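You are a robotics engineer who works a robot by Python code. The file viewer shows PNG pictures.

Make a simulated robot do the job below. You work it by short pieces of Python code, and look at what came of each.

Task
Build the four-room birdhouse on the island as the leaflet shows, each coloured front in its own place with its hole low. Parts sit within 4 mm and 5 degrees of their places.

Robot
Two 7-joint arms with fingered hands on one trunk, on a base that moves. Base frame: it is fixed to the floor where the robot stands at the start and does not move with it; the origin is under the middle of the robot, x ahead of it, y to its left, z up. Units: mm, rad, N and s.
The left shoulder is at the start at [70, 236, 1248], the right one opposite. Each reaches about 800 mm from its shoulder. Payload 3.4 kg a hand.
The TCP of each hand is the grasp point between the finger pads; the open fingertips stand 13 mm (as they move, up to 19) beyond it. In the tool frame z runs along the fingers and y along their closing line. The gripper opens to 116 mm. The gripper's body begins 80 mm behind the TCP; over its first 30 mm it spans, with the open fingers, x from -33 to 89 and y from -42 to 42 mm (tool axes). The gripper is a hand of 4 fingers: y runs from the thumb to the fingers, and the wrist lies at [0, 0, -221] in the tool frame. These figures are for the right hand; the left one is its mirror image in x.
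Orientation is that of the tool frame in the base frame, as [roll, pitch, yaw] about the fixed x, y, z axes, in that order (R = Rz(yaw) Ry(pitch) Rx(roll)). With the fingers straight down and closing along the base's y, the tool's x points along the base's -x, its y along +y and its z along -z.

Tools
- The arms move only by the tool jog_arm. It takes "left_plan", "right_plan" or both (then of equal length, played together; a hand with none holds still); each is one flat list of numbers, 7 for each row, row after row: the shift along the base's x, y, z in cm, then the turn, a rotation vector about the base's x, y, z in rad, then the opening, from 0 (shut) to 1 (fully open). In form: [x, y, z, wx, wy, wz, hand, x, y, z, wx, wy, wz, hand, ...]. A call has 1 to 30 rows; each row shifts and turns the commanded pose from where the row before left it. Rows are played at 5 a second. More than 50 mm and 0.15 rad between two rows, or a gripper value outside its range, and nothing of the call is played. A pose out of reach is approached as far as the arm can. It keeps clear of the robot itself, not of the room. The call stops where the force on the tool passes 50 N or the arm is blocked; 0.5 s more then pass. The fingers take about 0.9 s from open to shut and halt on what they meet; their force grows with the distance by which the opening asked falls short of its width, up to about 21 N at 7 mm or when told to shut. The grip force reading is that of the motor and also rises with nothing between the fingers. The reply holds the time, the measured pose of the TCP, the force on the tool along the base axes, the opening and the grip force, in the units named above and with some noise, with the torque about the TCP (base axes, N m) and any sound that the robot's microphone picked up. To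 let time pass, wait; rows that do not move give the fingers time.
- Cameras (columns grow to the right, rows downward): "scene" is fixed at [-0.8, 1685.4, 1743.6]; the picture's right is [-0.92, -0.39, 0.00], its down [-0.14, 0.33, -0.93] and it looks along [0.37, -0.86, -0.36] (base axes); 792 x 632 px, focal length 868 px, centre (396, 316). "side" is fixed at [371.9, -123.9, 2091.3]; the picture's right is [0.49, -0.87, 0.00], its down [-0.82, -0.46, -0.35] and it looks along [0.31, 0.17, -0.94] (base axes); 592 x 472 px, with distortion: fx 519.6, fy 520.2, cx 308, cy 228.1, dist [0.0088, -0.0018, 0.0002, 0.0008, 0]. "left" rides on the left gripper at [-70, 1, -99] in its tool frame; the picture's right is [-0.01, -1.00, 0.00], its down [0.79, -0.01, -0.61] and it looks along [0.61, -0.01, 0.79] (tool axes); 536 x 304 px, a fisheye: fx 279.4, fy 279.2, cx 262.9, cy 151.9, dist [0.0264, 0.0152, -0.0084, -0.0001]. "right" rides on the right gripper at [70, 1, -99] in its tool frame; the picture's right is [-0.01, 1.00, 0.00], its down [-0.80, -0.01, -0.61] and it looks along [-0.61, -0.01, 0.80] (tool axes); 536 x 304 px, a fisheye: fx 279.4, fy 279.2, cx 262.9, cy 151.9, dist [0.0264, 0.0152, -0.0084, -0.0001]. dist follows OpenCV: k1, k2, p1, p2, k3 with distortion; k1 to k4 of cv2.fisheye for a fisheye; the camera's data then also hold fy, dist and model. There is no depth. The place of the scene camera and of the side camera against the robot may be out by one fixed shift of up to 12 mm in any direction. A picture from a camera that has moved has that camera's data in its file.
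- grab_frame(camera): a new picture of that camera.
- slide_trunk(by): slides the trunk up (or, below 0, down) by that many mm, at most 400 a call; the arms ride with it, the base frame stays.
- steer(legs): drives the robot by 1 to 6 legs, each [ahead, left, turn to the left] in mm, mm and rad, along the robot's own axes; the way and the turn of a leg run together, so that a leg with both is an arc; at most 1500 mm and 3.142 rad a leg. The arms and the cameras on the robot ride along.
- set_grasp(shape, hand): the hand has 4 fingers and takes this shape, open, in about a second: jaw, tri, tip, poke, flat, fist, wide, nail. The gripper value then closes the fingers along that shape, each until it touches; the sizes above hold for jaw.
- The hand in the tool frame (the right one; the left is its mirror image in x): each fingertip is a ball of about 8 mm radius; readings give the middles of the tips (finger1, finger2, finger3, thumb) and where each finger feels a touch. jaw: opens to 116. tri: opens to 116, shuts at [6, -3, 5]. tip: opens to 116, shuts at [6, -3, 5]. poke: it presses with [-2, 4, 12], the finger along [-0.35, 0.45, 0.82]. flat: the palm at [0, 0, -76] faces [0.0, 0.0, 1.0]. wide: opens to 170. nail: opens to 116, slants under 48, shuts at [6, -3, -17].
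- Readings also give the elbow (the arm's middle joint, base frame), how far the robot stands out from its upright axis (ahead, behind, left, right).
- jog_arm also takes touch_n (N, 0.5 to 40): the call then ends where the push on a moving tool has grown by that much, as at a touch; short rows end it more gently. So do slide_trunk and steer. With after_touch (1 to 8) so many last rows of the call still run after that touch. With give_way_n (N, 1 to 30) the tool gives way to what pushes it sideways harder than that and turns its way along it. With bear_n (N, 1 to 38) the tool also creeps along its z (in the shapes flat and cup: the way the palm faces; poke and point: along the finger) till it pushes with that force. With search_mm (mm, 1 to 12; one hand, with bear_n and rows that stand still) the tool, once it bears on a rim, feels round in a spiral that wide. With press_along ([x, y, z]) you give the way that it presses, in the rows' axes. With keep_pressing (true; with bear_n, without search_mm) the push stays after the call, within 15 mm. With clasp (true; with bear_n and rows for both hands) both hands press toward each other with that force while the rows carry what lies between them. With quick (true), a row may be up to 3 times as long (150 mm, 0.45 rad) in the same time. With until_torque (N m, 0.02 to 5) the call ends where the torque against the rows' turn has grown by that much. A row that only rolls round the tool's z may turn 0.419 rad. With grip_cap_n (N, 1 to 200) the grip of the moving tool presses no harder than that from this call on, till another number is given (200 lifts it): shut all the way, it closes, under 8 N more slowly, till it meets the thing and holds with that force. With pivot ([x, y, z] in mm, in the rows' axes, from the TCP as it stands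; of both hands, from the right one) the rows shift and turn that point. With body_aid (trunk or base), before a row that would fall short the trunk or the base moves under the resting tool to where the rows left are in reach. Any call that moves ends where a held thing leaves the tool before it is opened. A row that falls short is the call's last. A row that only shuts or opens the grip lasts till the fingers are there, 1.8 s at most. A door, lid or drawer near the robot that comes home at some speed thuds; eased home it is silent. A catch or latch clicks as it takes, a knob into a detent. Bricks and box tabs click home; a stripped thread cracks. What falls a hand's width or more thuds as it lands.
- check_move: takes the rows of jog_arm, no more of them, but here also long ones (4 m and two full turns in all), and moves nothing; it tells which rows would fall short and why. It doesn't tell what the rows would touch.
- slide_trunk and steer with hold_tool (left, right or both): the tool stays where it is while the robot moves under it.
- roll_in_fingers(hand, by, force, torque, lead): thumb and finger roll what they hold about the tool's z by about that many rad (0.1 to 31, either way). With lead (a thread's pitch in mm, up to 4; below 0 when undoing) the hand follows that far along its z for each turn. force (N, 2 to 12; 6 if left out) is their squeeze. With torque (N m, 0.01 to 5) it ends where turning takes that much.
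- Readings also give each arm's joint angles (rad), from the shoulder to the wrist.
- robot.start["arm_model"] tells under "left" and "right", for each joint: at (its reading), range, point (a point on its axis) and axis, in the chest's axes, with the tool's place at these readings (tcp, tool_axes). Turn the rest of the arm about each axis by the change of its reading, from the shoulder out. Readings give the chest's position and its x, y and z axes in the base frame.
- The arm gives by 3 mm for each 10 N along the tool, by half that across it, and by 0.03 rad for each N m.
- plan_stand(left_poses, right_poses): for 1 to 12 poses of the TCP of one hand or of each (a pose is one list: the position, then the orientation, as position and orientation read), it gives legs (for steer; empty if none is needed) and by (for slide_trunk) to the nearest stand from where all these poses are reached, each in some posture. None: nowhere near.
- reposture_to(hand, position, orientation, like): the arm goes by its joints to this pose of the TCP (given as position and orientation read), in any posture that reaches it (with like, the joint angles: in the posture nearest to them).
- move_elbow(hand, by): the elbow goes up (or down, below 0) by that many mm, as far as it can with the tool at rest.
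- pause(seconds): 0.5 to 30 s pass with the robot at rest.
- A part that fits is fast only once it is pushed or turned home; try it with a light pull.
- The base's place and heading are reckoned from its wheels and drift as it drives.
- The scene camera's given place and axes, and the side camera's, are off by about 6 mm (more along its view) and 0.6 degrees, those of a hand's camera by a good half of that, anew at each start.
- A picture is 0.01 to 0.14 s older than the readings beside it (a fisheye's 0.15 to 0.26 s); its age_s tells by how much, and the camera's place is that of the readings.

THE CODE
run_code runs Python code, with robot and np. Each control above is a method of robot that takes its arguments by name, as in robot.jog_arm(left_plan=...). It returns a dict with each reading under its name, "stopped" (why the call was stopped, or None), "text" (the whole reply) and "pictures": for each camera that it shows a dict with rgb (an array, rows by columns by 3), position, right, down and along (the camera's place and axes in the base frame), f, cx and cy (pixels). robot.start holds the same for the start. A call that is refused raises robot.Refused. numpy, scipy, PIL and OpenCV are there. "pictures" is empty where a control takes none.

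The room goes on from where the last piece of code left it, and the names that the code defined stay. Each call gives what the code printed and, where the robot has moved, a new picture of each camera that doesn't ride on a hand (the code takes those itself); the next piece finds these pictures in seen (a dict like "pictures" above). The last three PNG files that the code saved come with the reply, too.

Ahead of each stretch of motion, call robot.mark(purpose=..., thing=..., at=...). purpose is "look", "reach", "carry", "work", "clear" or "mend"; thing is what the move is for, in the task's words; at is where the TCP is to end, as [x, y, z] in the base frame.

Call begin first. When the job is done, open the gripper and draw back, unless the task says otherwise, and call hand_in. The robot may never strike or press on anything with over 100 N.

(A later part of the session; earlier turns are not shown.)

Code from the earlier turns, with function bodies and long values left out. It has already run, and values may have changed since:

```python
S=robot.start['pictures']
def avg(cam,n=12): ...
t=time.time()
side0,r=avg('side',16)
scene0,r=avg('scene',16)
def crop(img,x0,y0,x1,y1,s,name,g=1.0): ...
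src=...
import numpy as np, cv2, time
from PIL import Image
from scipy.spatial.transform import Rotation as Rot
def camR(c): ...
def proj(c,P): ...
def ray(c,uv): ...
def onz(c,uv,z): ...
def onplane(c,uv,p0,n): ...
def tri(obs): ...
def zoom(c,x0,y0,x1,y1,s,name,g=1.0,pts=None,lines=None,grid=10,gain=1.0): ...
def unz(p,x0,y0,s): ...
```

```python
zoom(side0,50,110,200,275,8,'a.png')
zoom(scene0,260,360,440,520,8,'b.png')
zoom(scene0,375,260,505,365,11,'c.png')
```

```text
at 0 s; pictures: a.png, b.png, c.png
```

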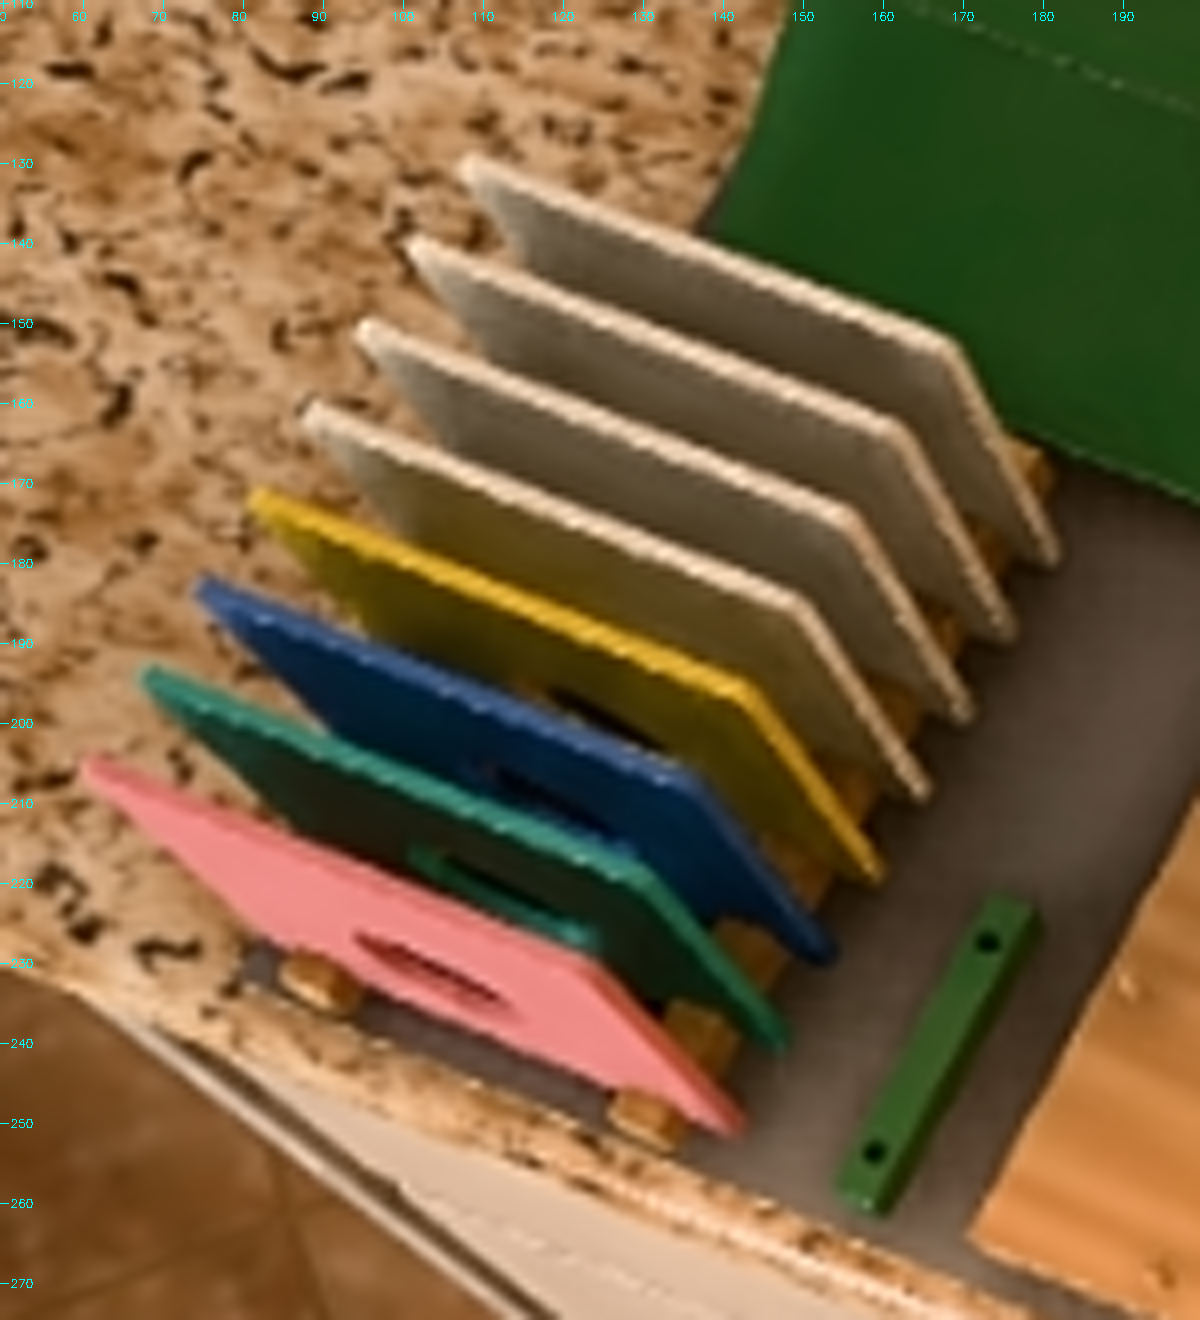

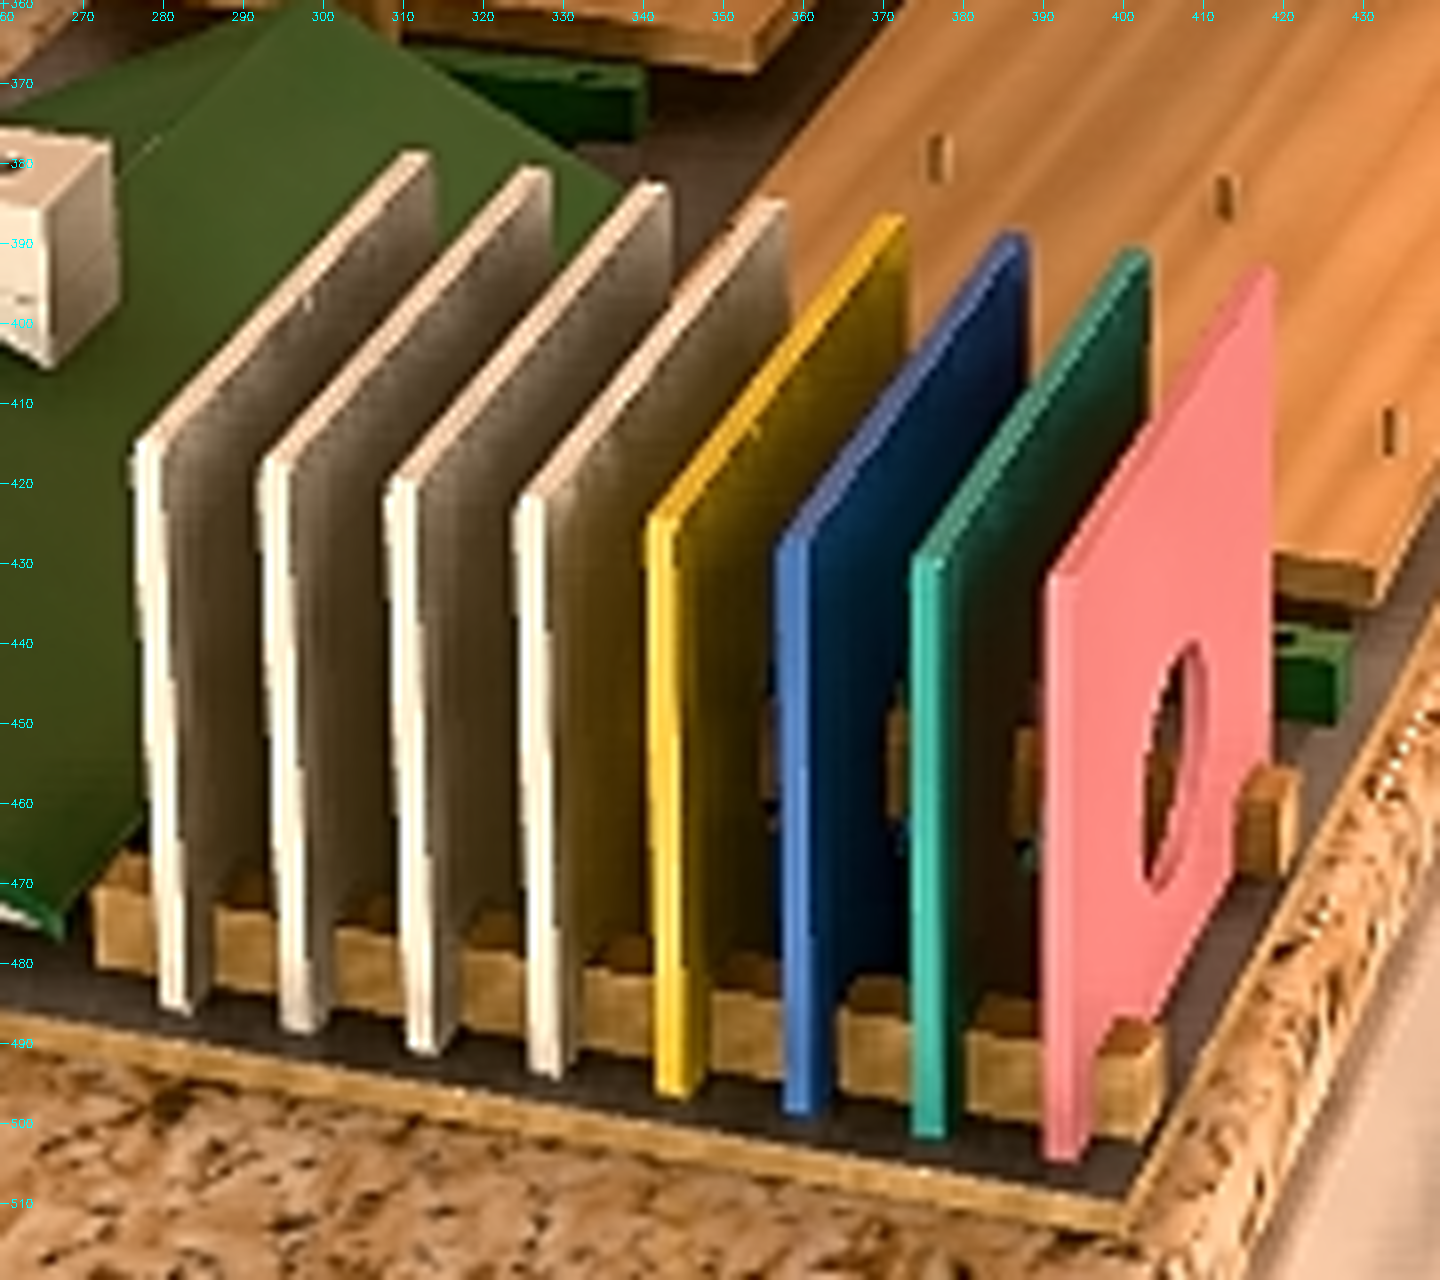

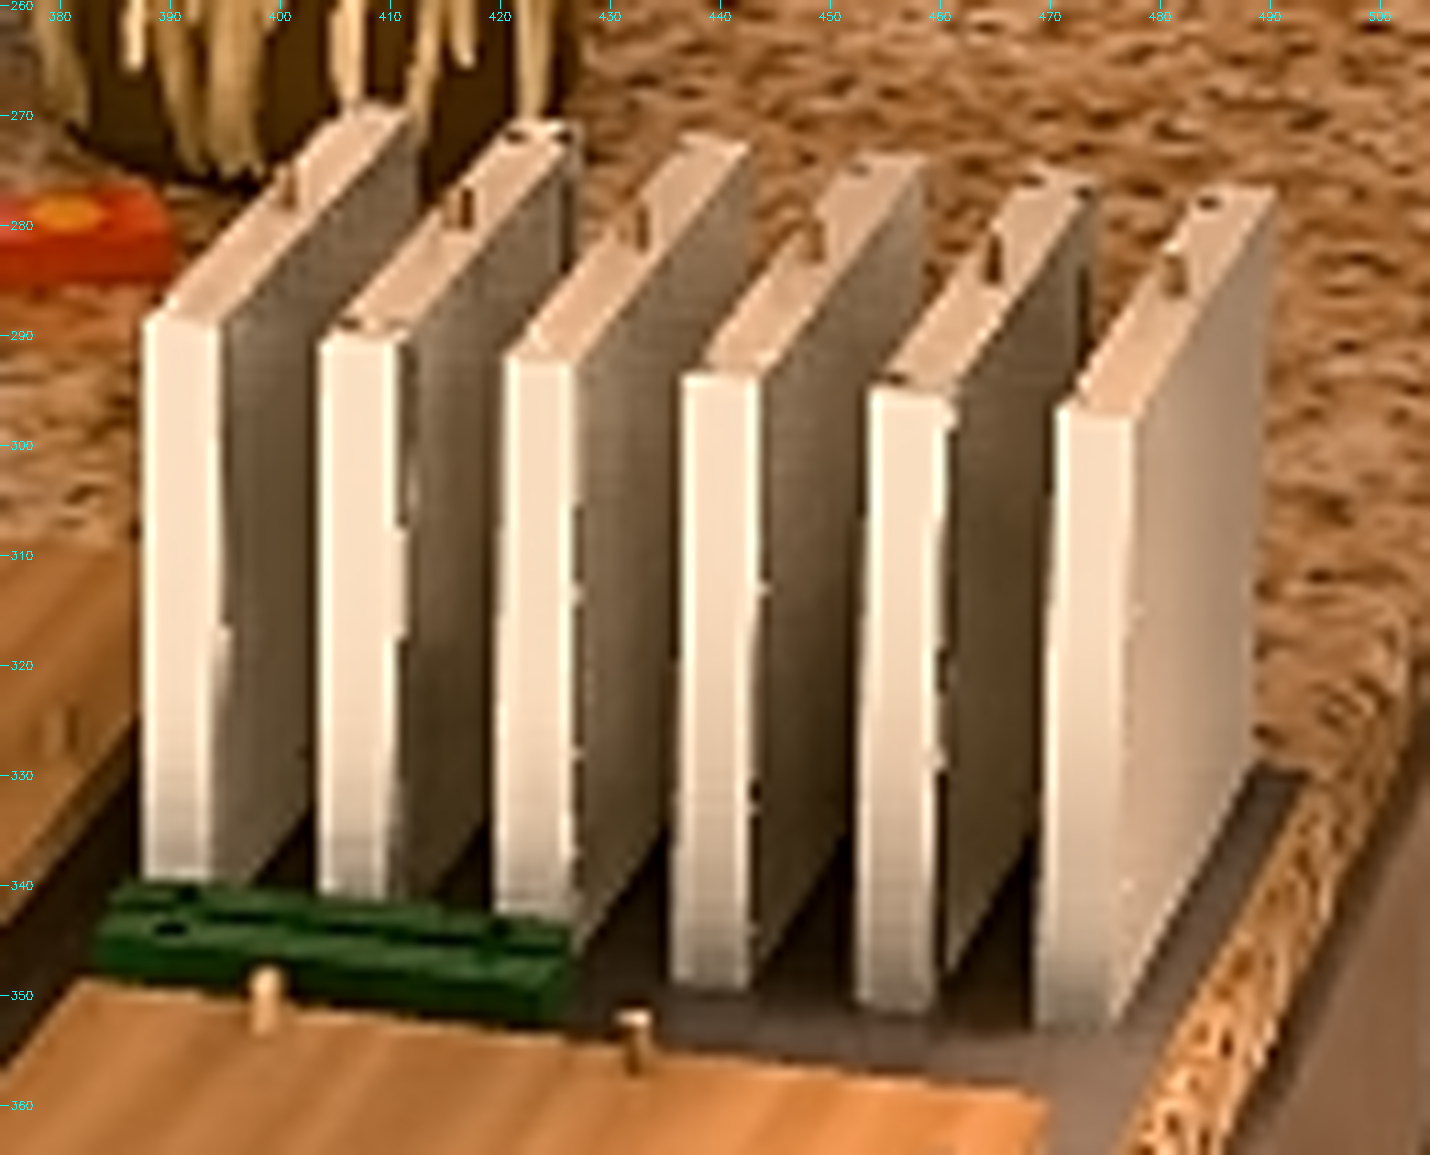

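```python
zoom(side0,125,75,325,210,7,'a.png')
zoom(scene0,150,325,350,490,7,'b.png')
zoom(side0,350,100,540,145,8,'c.png')
```

```text
at 0 s; pictures: a.png, b.png, c.png
```

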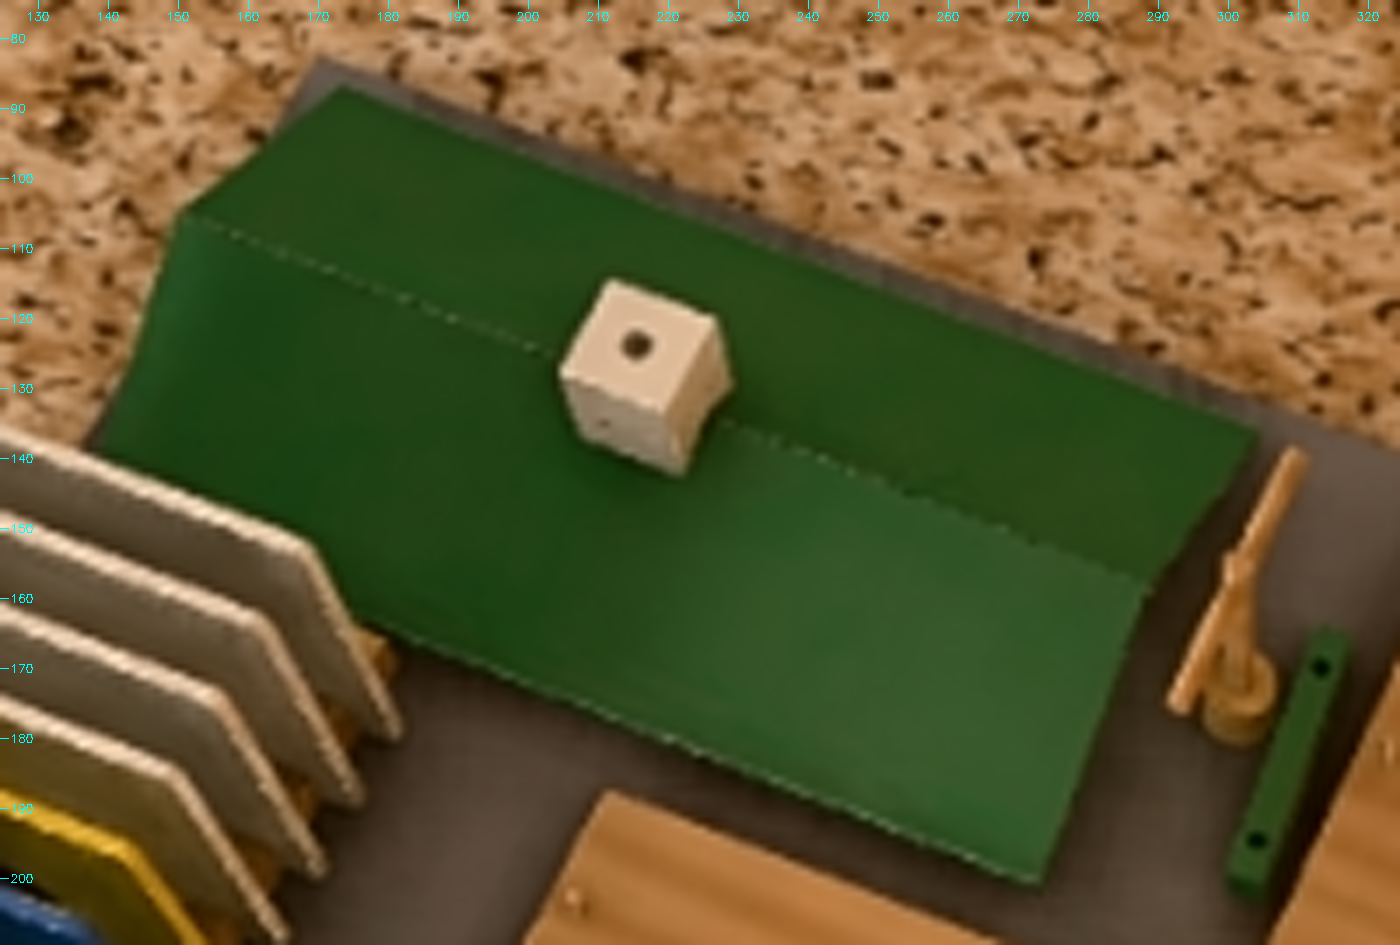

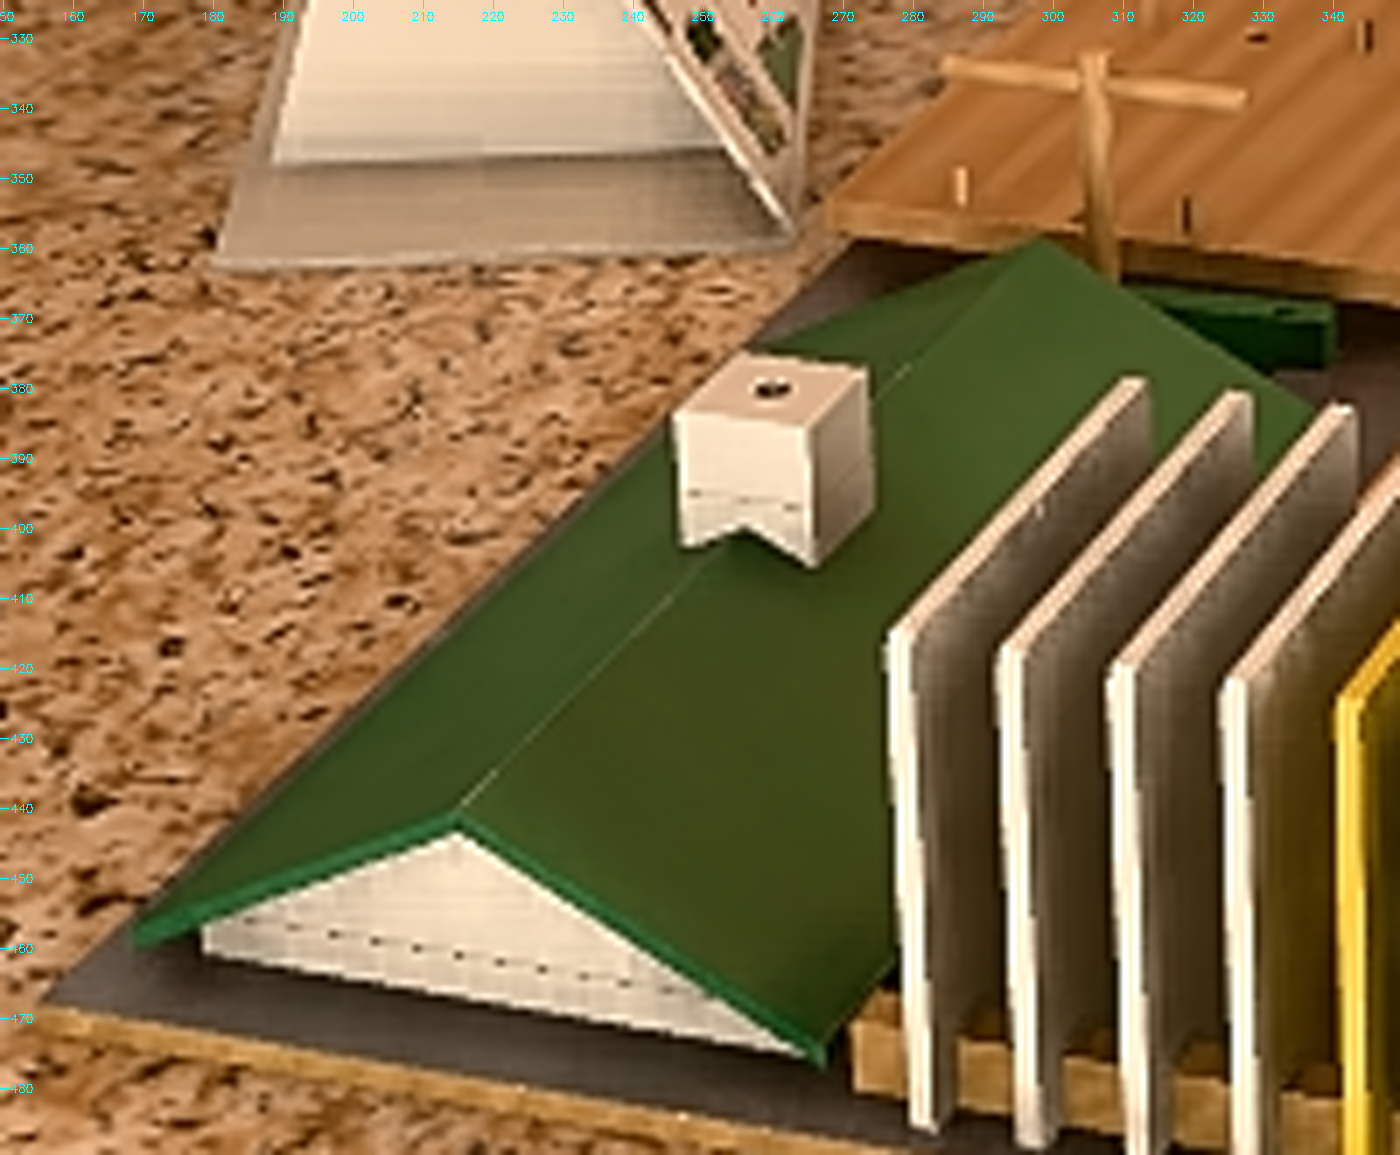

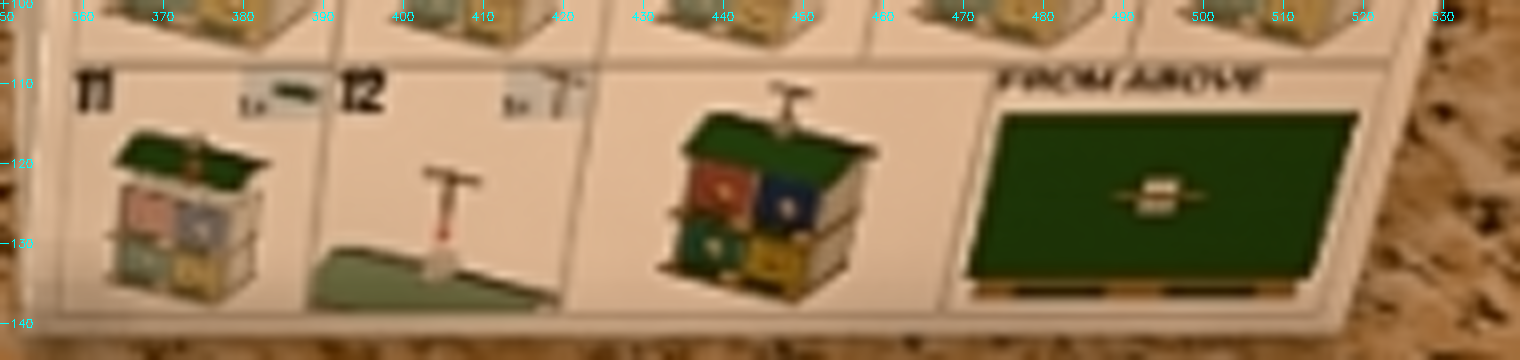

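```python
A=lambda x,y:unz((x,y),160,180,7); B=lambda x,y:unz((x,y),260,290,6); C=lambda x,y:unz((x,y),280,130,7)
D=lambda x,y:unz((x,y),125,75,7); E=lambda x,y:unz((x,y),150,325,7)
F=lambda x,y:unz((x,y),50,110,8); G=lambda x,y:unz((x,y),260,360,8)
H=lambda x,y:unz((x,y),335,225,9); I=lambda x,y:unz((x,y),375,260,11)
corr={'baseBR':(A(1304,424),B(733,355)),'baseFR':(A(1062,1011),B(1260,421)),'baseFL':(A(77,594),B(1030,846)),
'flBL':(C(402,72),B(46,382)),'flFL':(C(181,567),B(566,448)),'flBR':(C(1357,415),B(374,83)),'flHm':(C(790,442),B(417,243)),'flHr':(C(1249,613),B(549,110)),
'chim':(D(637,345),E(773,390)),'ridgeL':(D(180,211),E(457,808)),'ridgeR':(D(1150,590),E(1040,239)),'matBL':(D(320,57),E(42,1001)),'roofBL':(D(342,86),E(134,925)),
'chBL':(D(610,279),E(674,411)),'chFL':(D(560,372),E(806,427)),'chFR':(D(664,412),E(867,369)),'chBR':(D(715,318),E(738,353)),
'vaneTop':(D(1236,566),E(1094,56)),'vaneB':(D(1296,452),E(943,66)),'vaneF':(D(1178,708),E(1246,98)),
'perch2F':(C(171,455),E(1284,312)),'perch1F':(F(874,1151),G(1286,638)),'perch3B':(H(223,223),I(171,929)),'perch4B':(H(301,244),I(186,893)),
}
sl=[(468,167),(414,247),(364,331),(310,413),(256,498),(202,587),(146,676),(86,767)]
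sr=[(950,345),(900,428),(848,514),(797,601),(744,689),(690,778),(638,866),(583,960)]
gl=[(148,440),(275,460),(402,478),(532,496),(663,517),(794,537),(928,557),(1060,575)]
gr=[(416,151),(535,168),(652,183),(771,200),(893,215),(1015,232),(1137,249),(1262,266)]
for i in range(8):
    corr[f'p{i}L']=(F(*sl[i]),G(*gl[i])); corr[f'p{i}R']=(F(*sr[i]),G(*gr[i]))
wl=[((452,122),(220,320)),((398,272),(398,343)),((336,425),(574,362)),((272,590),(760,378)),((214,750),(948,399)),((150,918),(1135,418))]
wr=[((1108,382),(412,110)),((1058,530),(580,125)),((1008,697),(750,143)),((955,865),(925,156)),((900,1035),(1100,175)),((842,1207),(1277,189))]
for i in range(6):
    corr[f'w{i}L']=(H(*wl[i][0]),I(*wl[i][1])); corr[f'w{i}R']=(H(*wr[i][0]),I(*wr[i][1]))
corr['w5Lbot']=(H(103,1016),I(1112,1030)); corr['w5Rbot']=(H(718,1277),I(1255,760))
corr['p7Rbot']=(F(740,1135),None)
T0={}
for k,(a,b) in corr.items():
    if b is None: continue
    P,res=tri([(side0,a),(scene0,b)]); T0[k]=P; print(k,P,res)
```

```text
baseBR [761.18  -7.46 947.6 ] [array([-0.06,  0.28]), array([-0.27, -0.1 ])]
baseFR [553.09 -31.22 945.96] [array([ 0.06, -0.24]), array([0.23, 0.05])]
baseFL [513.7  315.71 947.63] [array([-0.07,  0.23]), array([-0.28, -0.08])]
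flBL [982.59 134.16 954.7 ] [array([-0.01,  0.04]), array([-0.04, -0.02])]
flFL [777.09 109.51 954.08] [array([-0.13,  0.59]), array([-0.6 , -0.25])]
flBR [1026.03 -214.86  950.92] [array([ 0.01, -0.03]), array([0.02, 0.01])]
flHm [920.06 -49.58 953.52] [array([-0.05,  0.25]), array([-0.22, -0.11])]
flHr [ 939.34 -211.72  952.29] [array([-0.03,  0.14]), array([-0.12, -0.06])]
chim [ 841.92  389.26 1024.41] [array([-0.07,  0.5 ]), array([-0.54, -0.3 ])]
ridgeL [822.71 574.64 992.98] [array([-0.07,  0.62]), array([-0.76, -0.42])]
ridgeR [862.71 202.2  989.61] [array([ 0.  , -0.03]), array([0.03, 0.01])]
matBL [931.32 608.23 929.97] [array([-0.04,  0.4 ]), array([-0.51, -0.3 ])]
roofBL [918.31 585.45 943.04] [array([-0.04,  0.42]), array([-0.52, -0.3 ])]
chBL [ 859.57  411.49 1024.3 ] [array([-0.05,  0.4 ]), array([-0.43, -0.24])]
chFL [ 820.69  406.36 1024.49] [array([-0.06,  0.38]), array([-0.41, -0.22])]
chFR [ 824.71  367.42 1024.44] [array([-0.06,  0.41]), array([-0.44, -0.23])]
chBR [ 863.85  371.98 1024.24] [array([-0.07,  0.48]), array([-0.51, -0.28])]
vaneTop [ 861.73  167.53 1037.68] [array([-0.06,  0.32]), array([-0.31, -0.16])]
vaneB [ 912.5   173.43 1028.6 ] [array([-0.08,  0.47]), array([-0.44, -0.25])]
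vaneF [ 812.14  161.13 1029.04] [array([-0.01,  0.08]), array([-0.07, -0.04])]
perch2F [815.51 134.85 945.64] [array([-0.06,  0.29]), array([-0.3 , -0.13])]
perch1F [521.56 354.3  947.13] [array([-0.17,  0.58]), array([-0.71, -0.2 ])]
perch3B [756.75 -45.08 945.82] [array([-0.1 ,  0.41]), array([-0.39, -0.15])]
perch4B [761.74 -65.1  945.6 ] [array([-0.08,  0.33]), array([-0.31, -0.12])]
p0L [ 691.03  571.64 1067.84] [array([-0.  ,  0.01]), array([-0.02, -0.01])]
p0R [ 710.03  420.99 1066.31] [array([-0.08,  0.45]), array([-0.5 , -0.24])]
p1L [ 662.53  569.05 1067.95] [array([-0.03,  0.17]), array([-0.2, -0.1])]
p1R [ 681.45  418.11 1066.3 ] [array([-0.13,  0.67]), array([-0.75, -0.34])]
p2L [ 634.55  565.26 1067.67] [array([-0.02,  0.11]), array([-0.14, -0.06])]
p2R [ 652.89  415.41 1066.58] [array([-0.12,  0.59]), array([-0.67, -0.29])]
p3L [ 606.32  562.18 1068.05] [array([-0.06,  0.28]), array([-0.36, -0.15])]
p3R [ 624.53  412.46 1066.38] [array([-0.14,  0.63]), array([-0.72, -0.29])]
p4L [ 578.06  559.11 1067.72] [array([-0.09,  0.4 ]), array([-0.51, -0.2 ])]
p4R [ 595.87  409.49 1066.81] [array([-0.17,  0.73]), array([-0.84, -0.32])]
p5L [ 549.79  555.66 1067.29] [array([-0.07,  0.3 ]), array([-0.38, -0.14])]
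p5R [ 567.39  406.82 1066.87] [array([-0.21,  0.82]), array([-0.96, -0.34])]
p6L [ 521.37  552.39 1067.14] [array([-0.09,  0.33]), array([-0.42, -0.15])]
p6R [ 539.62  403.86 1066.8 ] [array([-0.28,  1.05]), array([-1.22, -0.41])]
p7L [ 492.92  549.62 1067.56] [array([-0.03,  0.1 ]), array([-0.13, -0.04])]
p7R [ 510.98  400.83 1066.73] [array([-0.31,  1.06]), array([-1.25, -0.38])]
w0L [ 763.4   -88.51 1069.16] [array([-0.05,  0.23]), array([-0.19, -0.08])]
w0R [ 782.02 -245.83 1066.56] [array([ 0.07, -0.33]), array([0.26, 0.1 ])]
w1L [ 724.82  -93.85 1067.7 ] [array([-0.1 ,  0.43]), array([-0.36, -0.13])]
w1R [ 743.43 -249.97 1067.06] [array([-0.04,  0.18]), array([-0.14, -0.05])]
w2L [ 685.81  -97.67 1067.49] [array([-0.07,  0.31]), array([-0.26, -0.09])]
w2R [ 703.83 -255.62 1066.03] [array([ 0.  , -0.02]), array([0.01, 0.  ])]
w3L [ 645.06 -102.22 1067.95] [array([-0.02,  0.09]), array([-0.08, -0.02])]
w3R [ 663.65 -260.52 1066.68] [array([-0.  ,  0.02]), array([-0.02, -0.  ])]
w4L [ 605.94 -107.59 1067.24] [array([-0.13,  0.53]), array([-0.45, -0.12])]
w4R [ 624.03 -265.32 1065.96] [array([-0.04,  0.17]), array([-0.13, -0.03])]
w5L [ 566.31 -112.28 1067.03] [array([-0.13,  0.52]), array([-0.45, -0.1 ])]
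w5R [ 584.26 -269.42 1066.69] [array([-0.09,  0.37]), array([-0.29, -0.06])]
w5Lbot [ 566.1  -111.6   928.09] [array([-0.1 ,  0.37]), array([-0.35, -0.08])]
w5Rbot [ 583.63 -269.67  929.05] [array([-0.04,  0.18]), array([-0.15, -0.03])]
at 0 s; pictures: none, as the robot has not moved
```

```python
R0,_=avg('right',6); L0,_=avg('left',6)
a=zoom(R0,0,0,536,304,2.5,None,grid=50); b=zoom(L0,0,0,536,304,2.5,None,grid=50)
Image.fromarray(np.vstack([a,b])).save('a.png')
zoom(scene0,510,160,680,400,6,'b.png')
zoom(side0,0,270,330,472,4,'c.png',g=0.7)
```

```text
at 0 s; pictures: a.png, b.png, c.png
```

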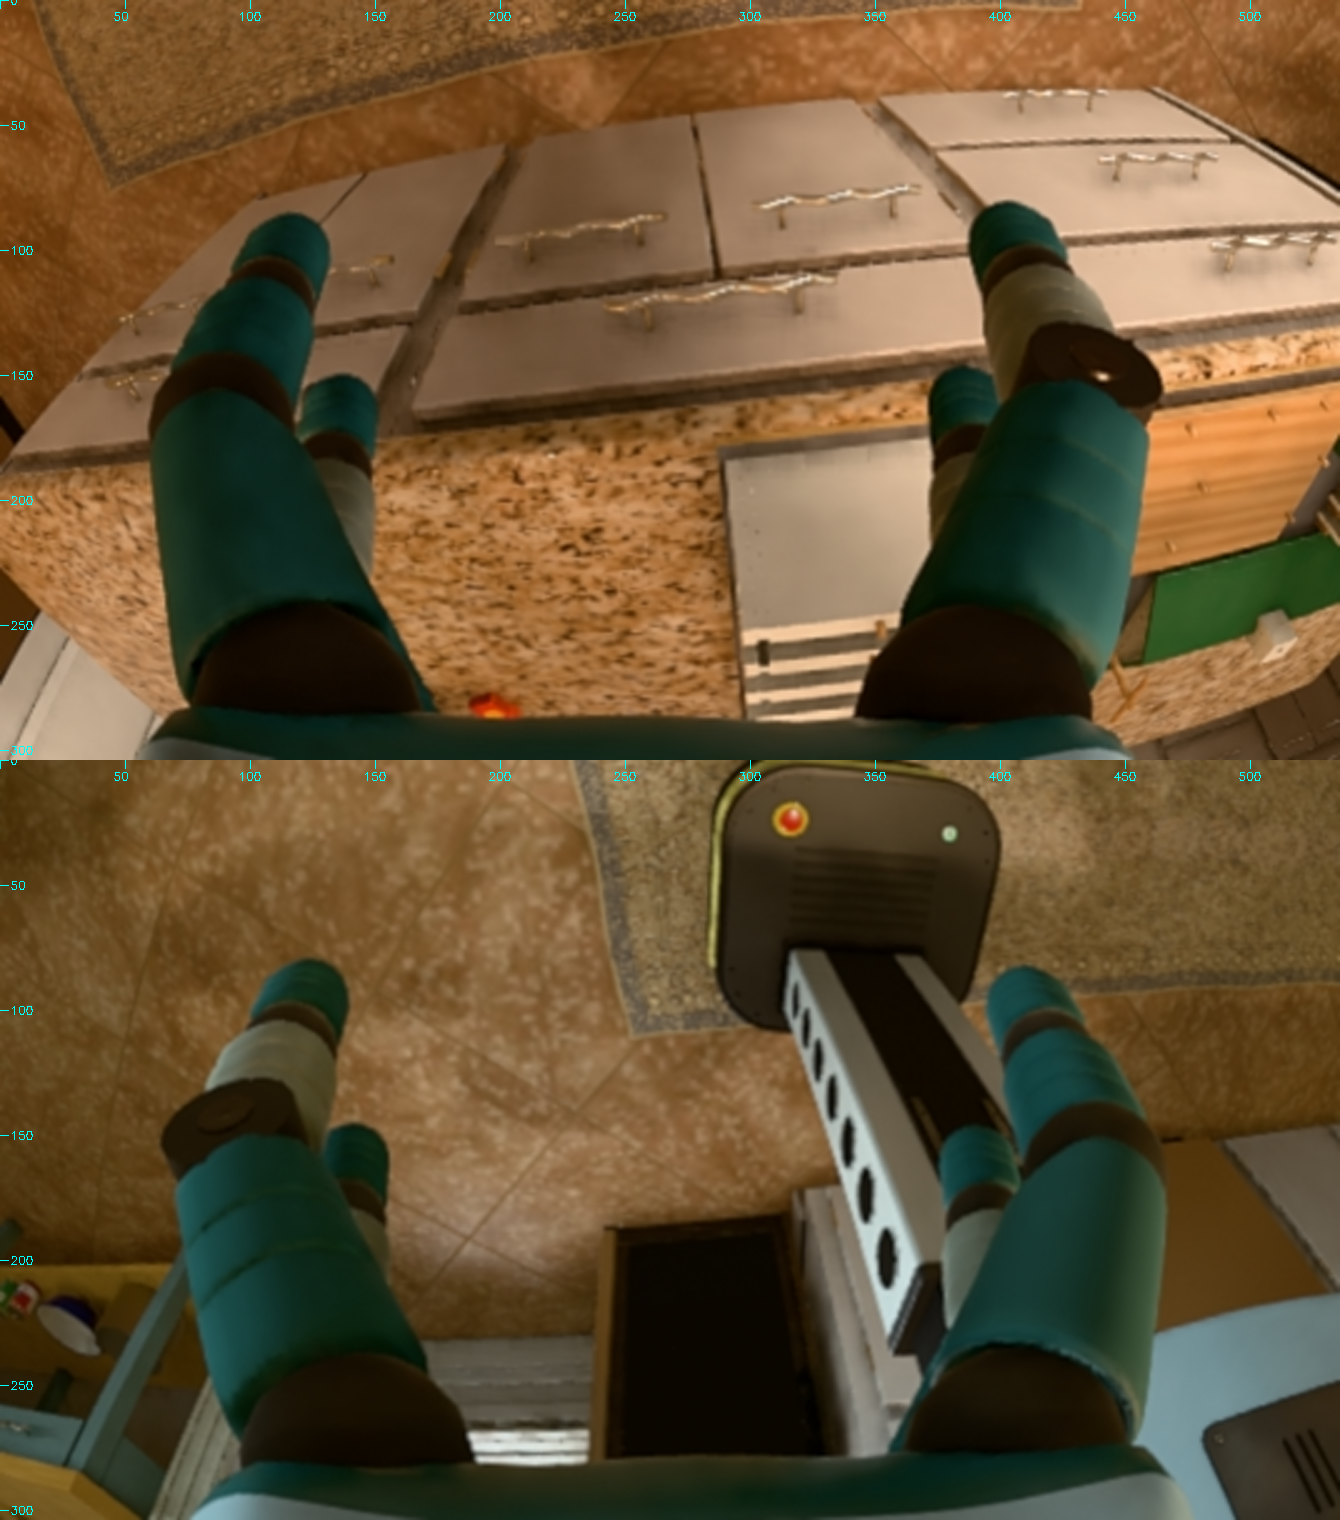

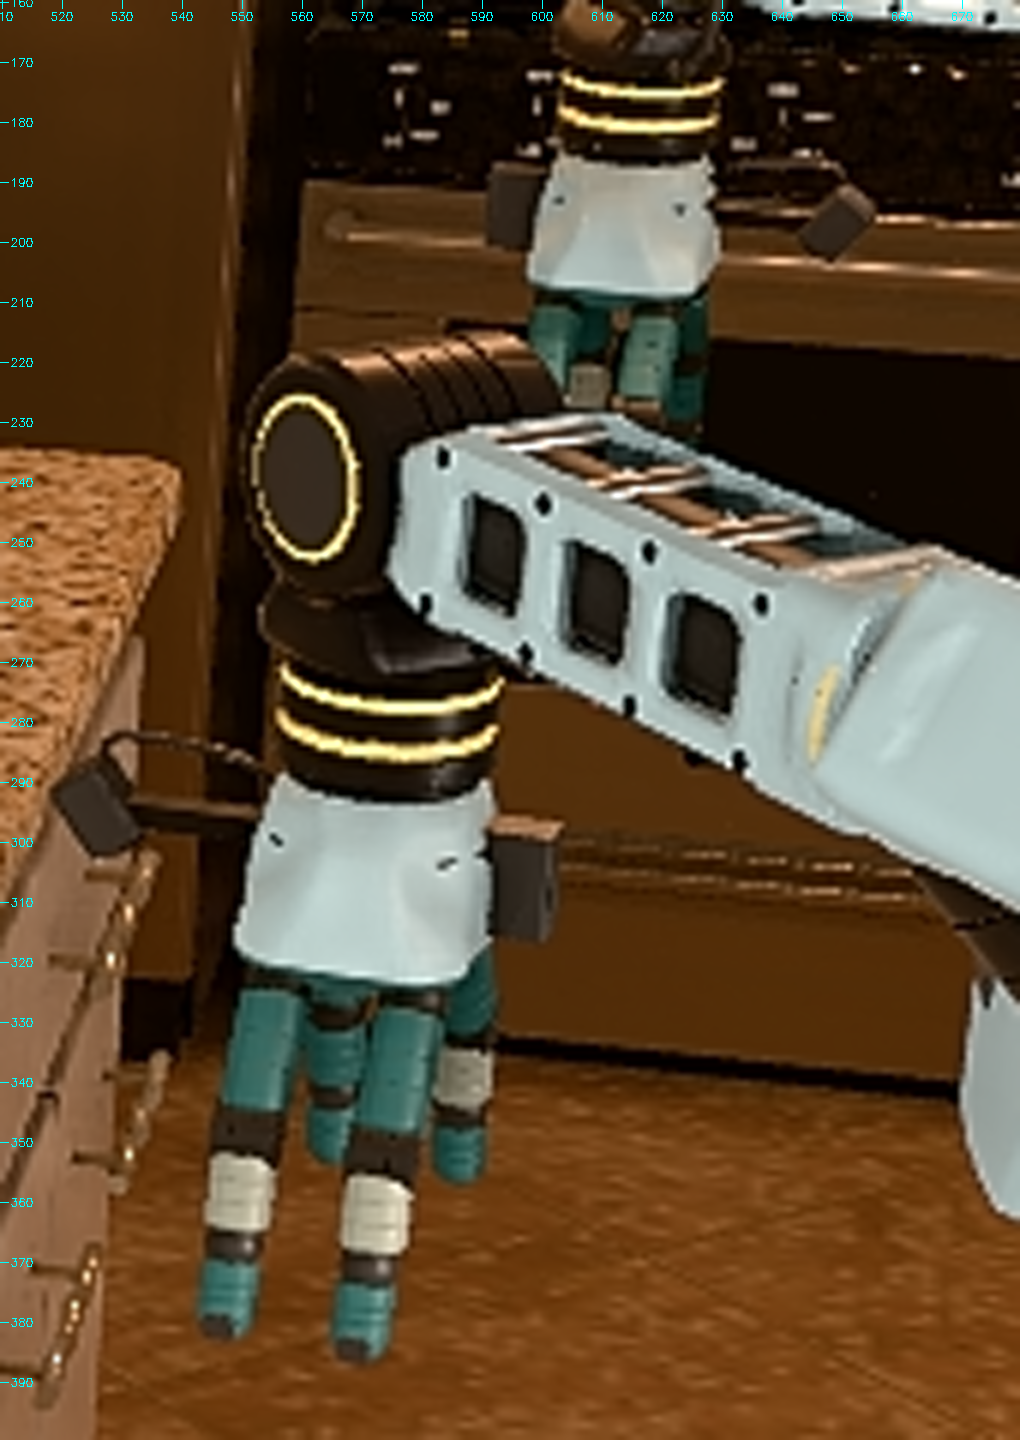

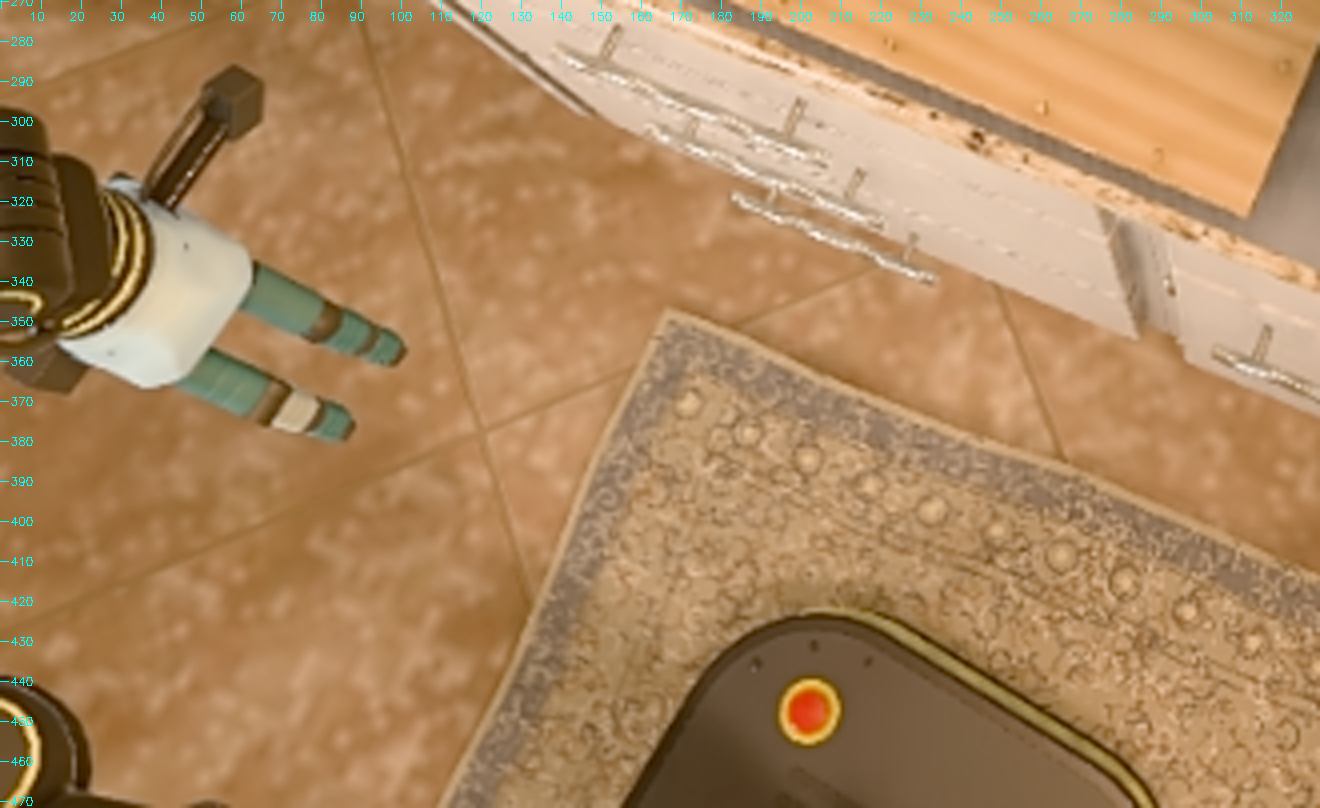

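```python
J=lambda x,y:unz((x,y),0,270,4); Lz=lambda x,y:unz((x,y-760),0,0,2.5); Rz_=lambda x,y:unz((x,y),0,0,2.5)
P,res=tri([(side0,J(809,711)),(L0,Lz(790,818))]); print('estop',P,res)
for z in (P[2]-20,P[2]-60):
    print(z,onz(side0,[J(900,620),J(1000,690),J(1120,765),J(690,700)],z))
# kit frame
d=T0['baseFL']-T0['baseFR']; print(np.arctan2(-d[0],d[1]),np.linalg.norm(d))
d=T0['baseBR']-T0['baseFR']; print(np.arctan2(d[1],d[0]),np.linalg.norm(d))
d=T0['p0L']-T0['p7L']; print(np.arctan2(d[1],d[0]),np.linalg.norm(d)/7)
d=T0['w0L']-T0['w5L']; print(np.arctan2(d[1],d[0]),np.linalg.norm(d)/5)
d=T0['p3L']-T0['w3R']; print(np.arctan2(-d[0],d[1]))
th0=0.115; O0=(T0['baseFL']+T0['baseBR'])/2; O0[2]=0; print(O0)
Rk=Rot.from_euler('z',th0).as_matrix()
K=lambda P:(np.array(P)-O0)@Rk
for k,P in T0.items(): print(k,K(P))
print('handle',[ (K(tri([(side0,a),(scene0,b)])[0]),tri([(side0,a),(scene0,b)])[1]) for a,b in [(J(555,52),unz((1400,722),260,290,6))]])
print('edge',K(onz(side0,[J(560,10),J(1000,175),J(1300,285)],915)))
print('dowels',K(onz(side0,[A(330,170),A(219,378),A(766,349),A(675,559),A(1225,527),A(1128,748),A(248,629),A(440,707),A(705,820),A(908,905)],950)))
print('floor',K(onz(side0,[C(349,276),C(790,442),C(1249,613)],953)),K(onz(side0,[C(393,180),C(305,368),C(830,340),C(755,532),C(1290,508),C(1215,712),C(350,605),C(543,678)],957)))
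```

```text
estop [149.42 135.83 283.37] [array([ 1.73, -2.04]), array([-0.51,  2.19])]
263.37279936300183 [[233.12 112.73 263.37]
 [227.88  13.29 263.37]
 [227.45 -99.85 263.37]
 [ 99.05 229.11 263.37]]
223.37279936300183 [[230.09 117.91 223.37]
 [224.72  16.29 223.37]
 [224.29 -99.32 223.37]
 [ 93.07 236.83 223.37]]
0.11306905630828022 349.1610423861835
0.11366862862506448 209.44283995804895
0.11070277365231634 28.476932630179814
0.12004521159234642 39.70526279568479
0.06957356806938567
[637.44 154.12   0.  ]
baseBR [ 104.38 -174.72  947.6 ]
baseFR [-105.06 -174.44  945.96]
baseFL [-104.38  174.72  947.63]
flBL [340.58 -59.43 954.7 ]
flFL [133.61 -60.34 954.08]
flBR [ 343.68 -411.14  950.92]
flHm [ 257.38 -234.79  953.52]
flHr [ 257.93 -398.07  952.29]
chim [ 230.11  210.12 1024.41]
ridgeL [232.3  396.48 992.98]
ridgeR [229.3   21.91 989.61]
matBL [344.05 417.39 929.97]
roofBL [328.51 396.25 943.04]
chBL [ 250.2   230.17 1024.3 ]
chFL [ 210.98  229.55 1024.49]
chFR [ 210.51  190.4  1024.44]
chBR [ 249.91  190.43 1024.24]
vaneTop [ 224.35  -12.42 1037.68]
vaneB [ 275.46  -12.38 1028.6 ]
vaneF [ 174.35  -13.09 1029.04]
perch2F [174.68 -39.58 945.64]
perch1F [-92.14 212.14 947.13]
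perch3B [  95.66 -211.58  945.82]
perch4B [  98.32 -232.04  945.6 ]
p0L [ 101.15  408.61 1067.84]
p0R [ 102.74  256.77 1066.31]
p1L [  72.54  409.3  1067.95]
p1R [  74.01  257.2  1066.3 ]
p2L [  44.31  408.75 1067.67]
p2R [  45.33  257.79 1066.58]
p3L [  15.9   408.93 1068.05]
p3R [  16.82  258.11 1066.38]
p4L [ -12.51  409.12 1067.72]
p4R [ -11.99  258.45 1066.81]
p5L [ -40.99  408.94 1067.29]
p5R [ -40.59  259.06 1066.87]
p6L [ -69.6   408.96 1067.14]
p6R [ -68.52  259.31 1066.8 ]
p7L [ -98.19  409.47 1067.56]
p7R [ -97.31  259.58 1066.73]
w0L [  97.29 -255.48 1069.16]
w0R [  97.73 -413.9  1066.56]
w1L [  58.35 -256.36 1067.7 ]
w1R [  58.93 -413.58 1067.06]
w2L [  19.16 -255.68 1067.49]
w2R [  18.93 -414.65 1066.03]
w3L [ -21.84 -255.52 1067.95]
w3R [ -21.54 -414.91 1066.68]
w4L [ -61.32 -256.37 1067.24]
w4R [ -61.45 -415.13 1065.96]
w5L [-101.23 -256.49 1067.03]
w5R [-101.42 -414.65 1066.69]
w5Lbot [-101.36 -255.78  928.09]
w5Rbot [-102.08 -414.82  929.05]
handle [(array([-200.51,  189.53, 1018.48]), [array([-3.94, 10.47]), array([-12.41,  -2.77])])]
edge [[-142.76  244.93  915.  ]
 [-132.07  -33.75  915.  ]
 [-123.75 -214.44  915.  ]]
dowels [[  62.2   164.84  950.  ]
 [ -19.58  165.38  950.  ]
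 [  59.89    1.04  950.  ]
 [ -18.48   -1.34  950.  ]
 [  60.9  -163.68  950.  ]
 [ -20.21 -162.18  950.  ]
 [ -93.39  117.05  950.  ]
 [ -92.92   47.98  950.  ]
 [ -93.85  -46.34  950.  ]
 [ -94.07 -116.99  950.  ]]
floor [[ 259.17  -71.71  953.  ]
 [ 258.29 -234.69  953.  ]
 [ 257.96 -397.94  953.  ]] [[ 298.01  -72.67  957.  ]
 [ 218.66  -71.41  957.  ]
 [ 298.03 -234.69  957.  ]
 [ 220.33 -234.85  957.  ]
 [ 298.12 -399.08  957.  ]
 [ 217.73 -397.27  957.  ]
 [ 143.09 -118.24  957.  ]
 [ 143.46 -187.3   957.  ]]
at 0 s; pictures: none, as the robot has not moved
```

```python
Kinv=lambda p:np.array(p,float)@Rk.T+O0
def kl(c,pts,n=12):
    pts=np.array(pts,float); out=[]
    for a,b in zip(pts[:-1],pts[1:]):
        for t in np.linspace(0,1,n): out.append(a+(b-a)*t)
    return proj(c,Kinv(np.array(out)))
zoom(scene0,380,300,560,632,4,'a.png',lines=[kl(scene0,[[-130,-600,921],[-130,700,921]]),kl(scene0,[[-130,-600,0],[-130,700,0]])],grid=20)
zoom(side0,50,220,450,420,3.5,'b.png',lines=[kl(side0,[[-130,-600,921],[-130,700,921]]),kl(side0,[[-130,-600,0],[-130,700,0]])],grid=20)
def box(lo,hi):
    x0,y0,z0=lo;x1,y1,z1=hi
    return [[[x0,y0,z0],[x1,y0,z0],[x1,y1,z0],[x0,y1,z0],[x0,y0,z0]],[[x0,y0,z1],[x1,y0,z1],[x1,y1,z1],[x0,y1,z1],[x0,y0,z1]]]+[[[x,y,z0],[x,y,z1]] for x in (x0,x1) for y in (y0,y1)]
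zoom(scene0,620,80,792,420,4,'c.png',lines=[proj(scene0,l) for l in box([-20,-150,1050],[160,150,1330])],grid=20)
```

```text
at 0 s; pictures: a.png, b.png, c.png
```

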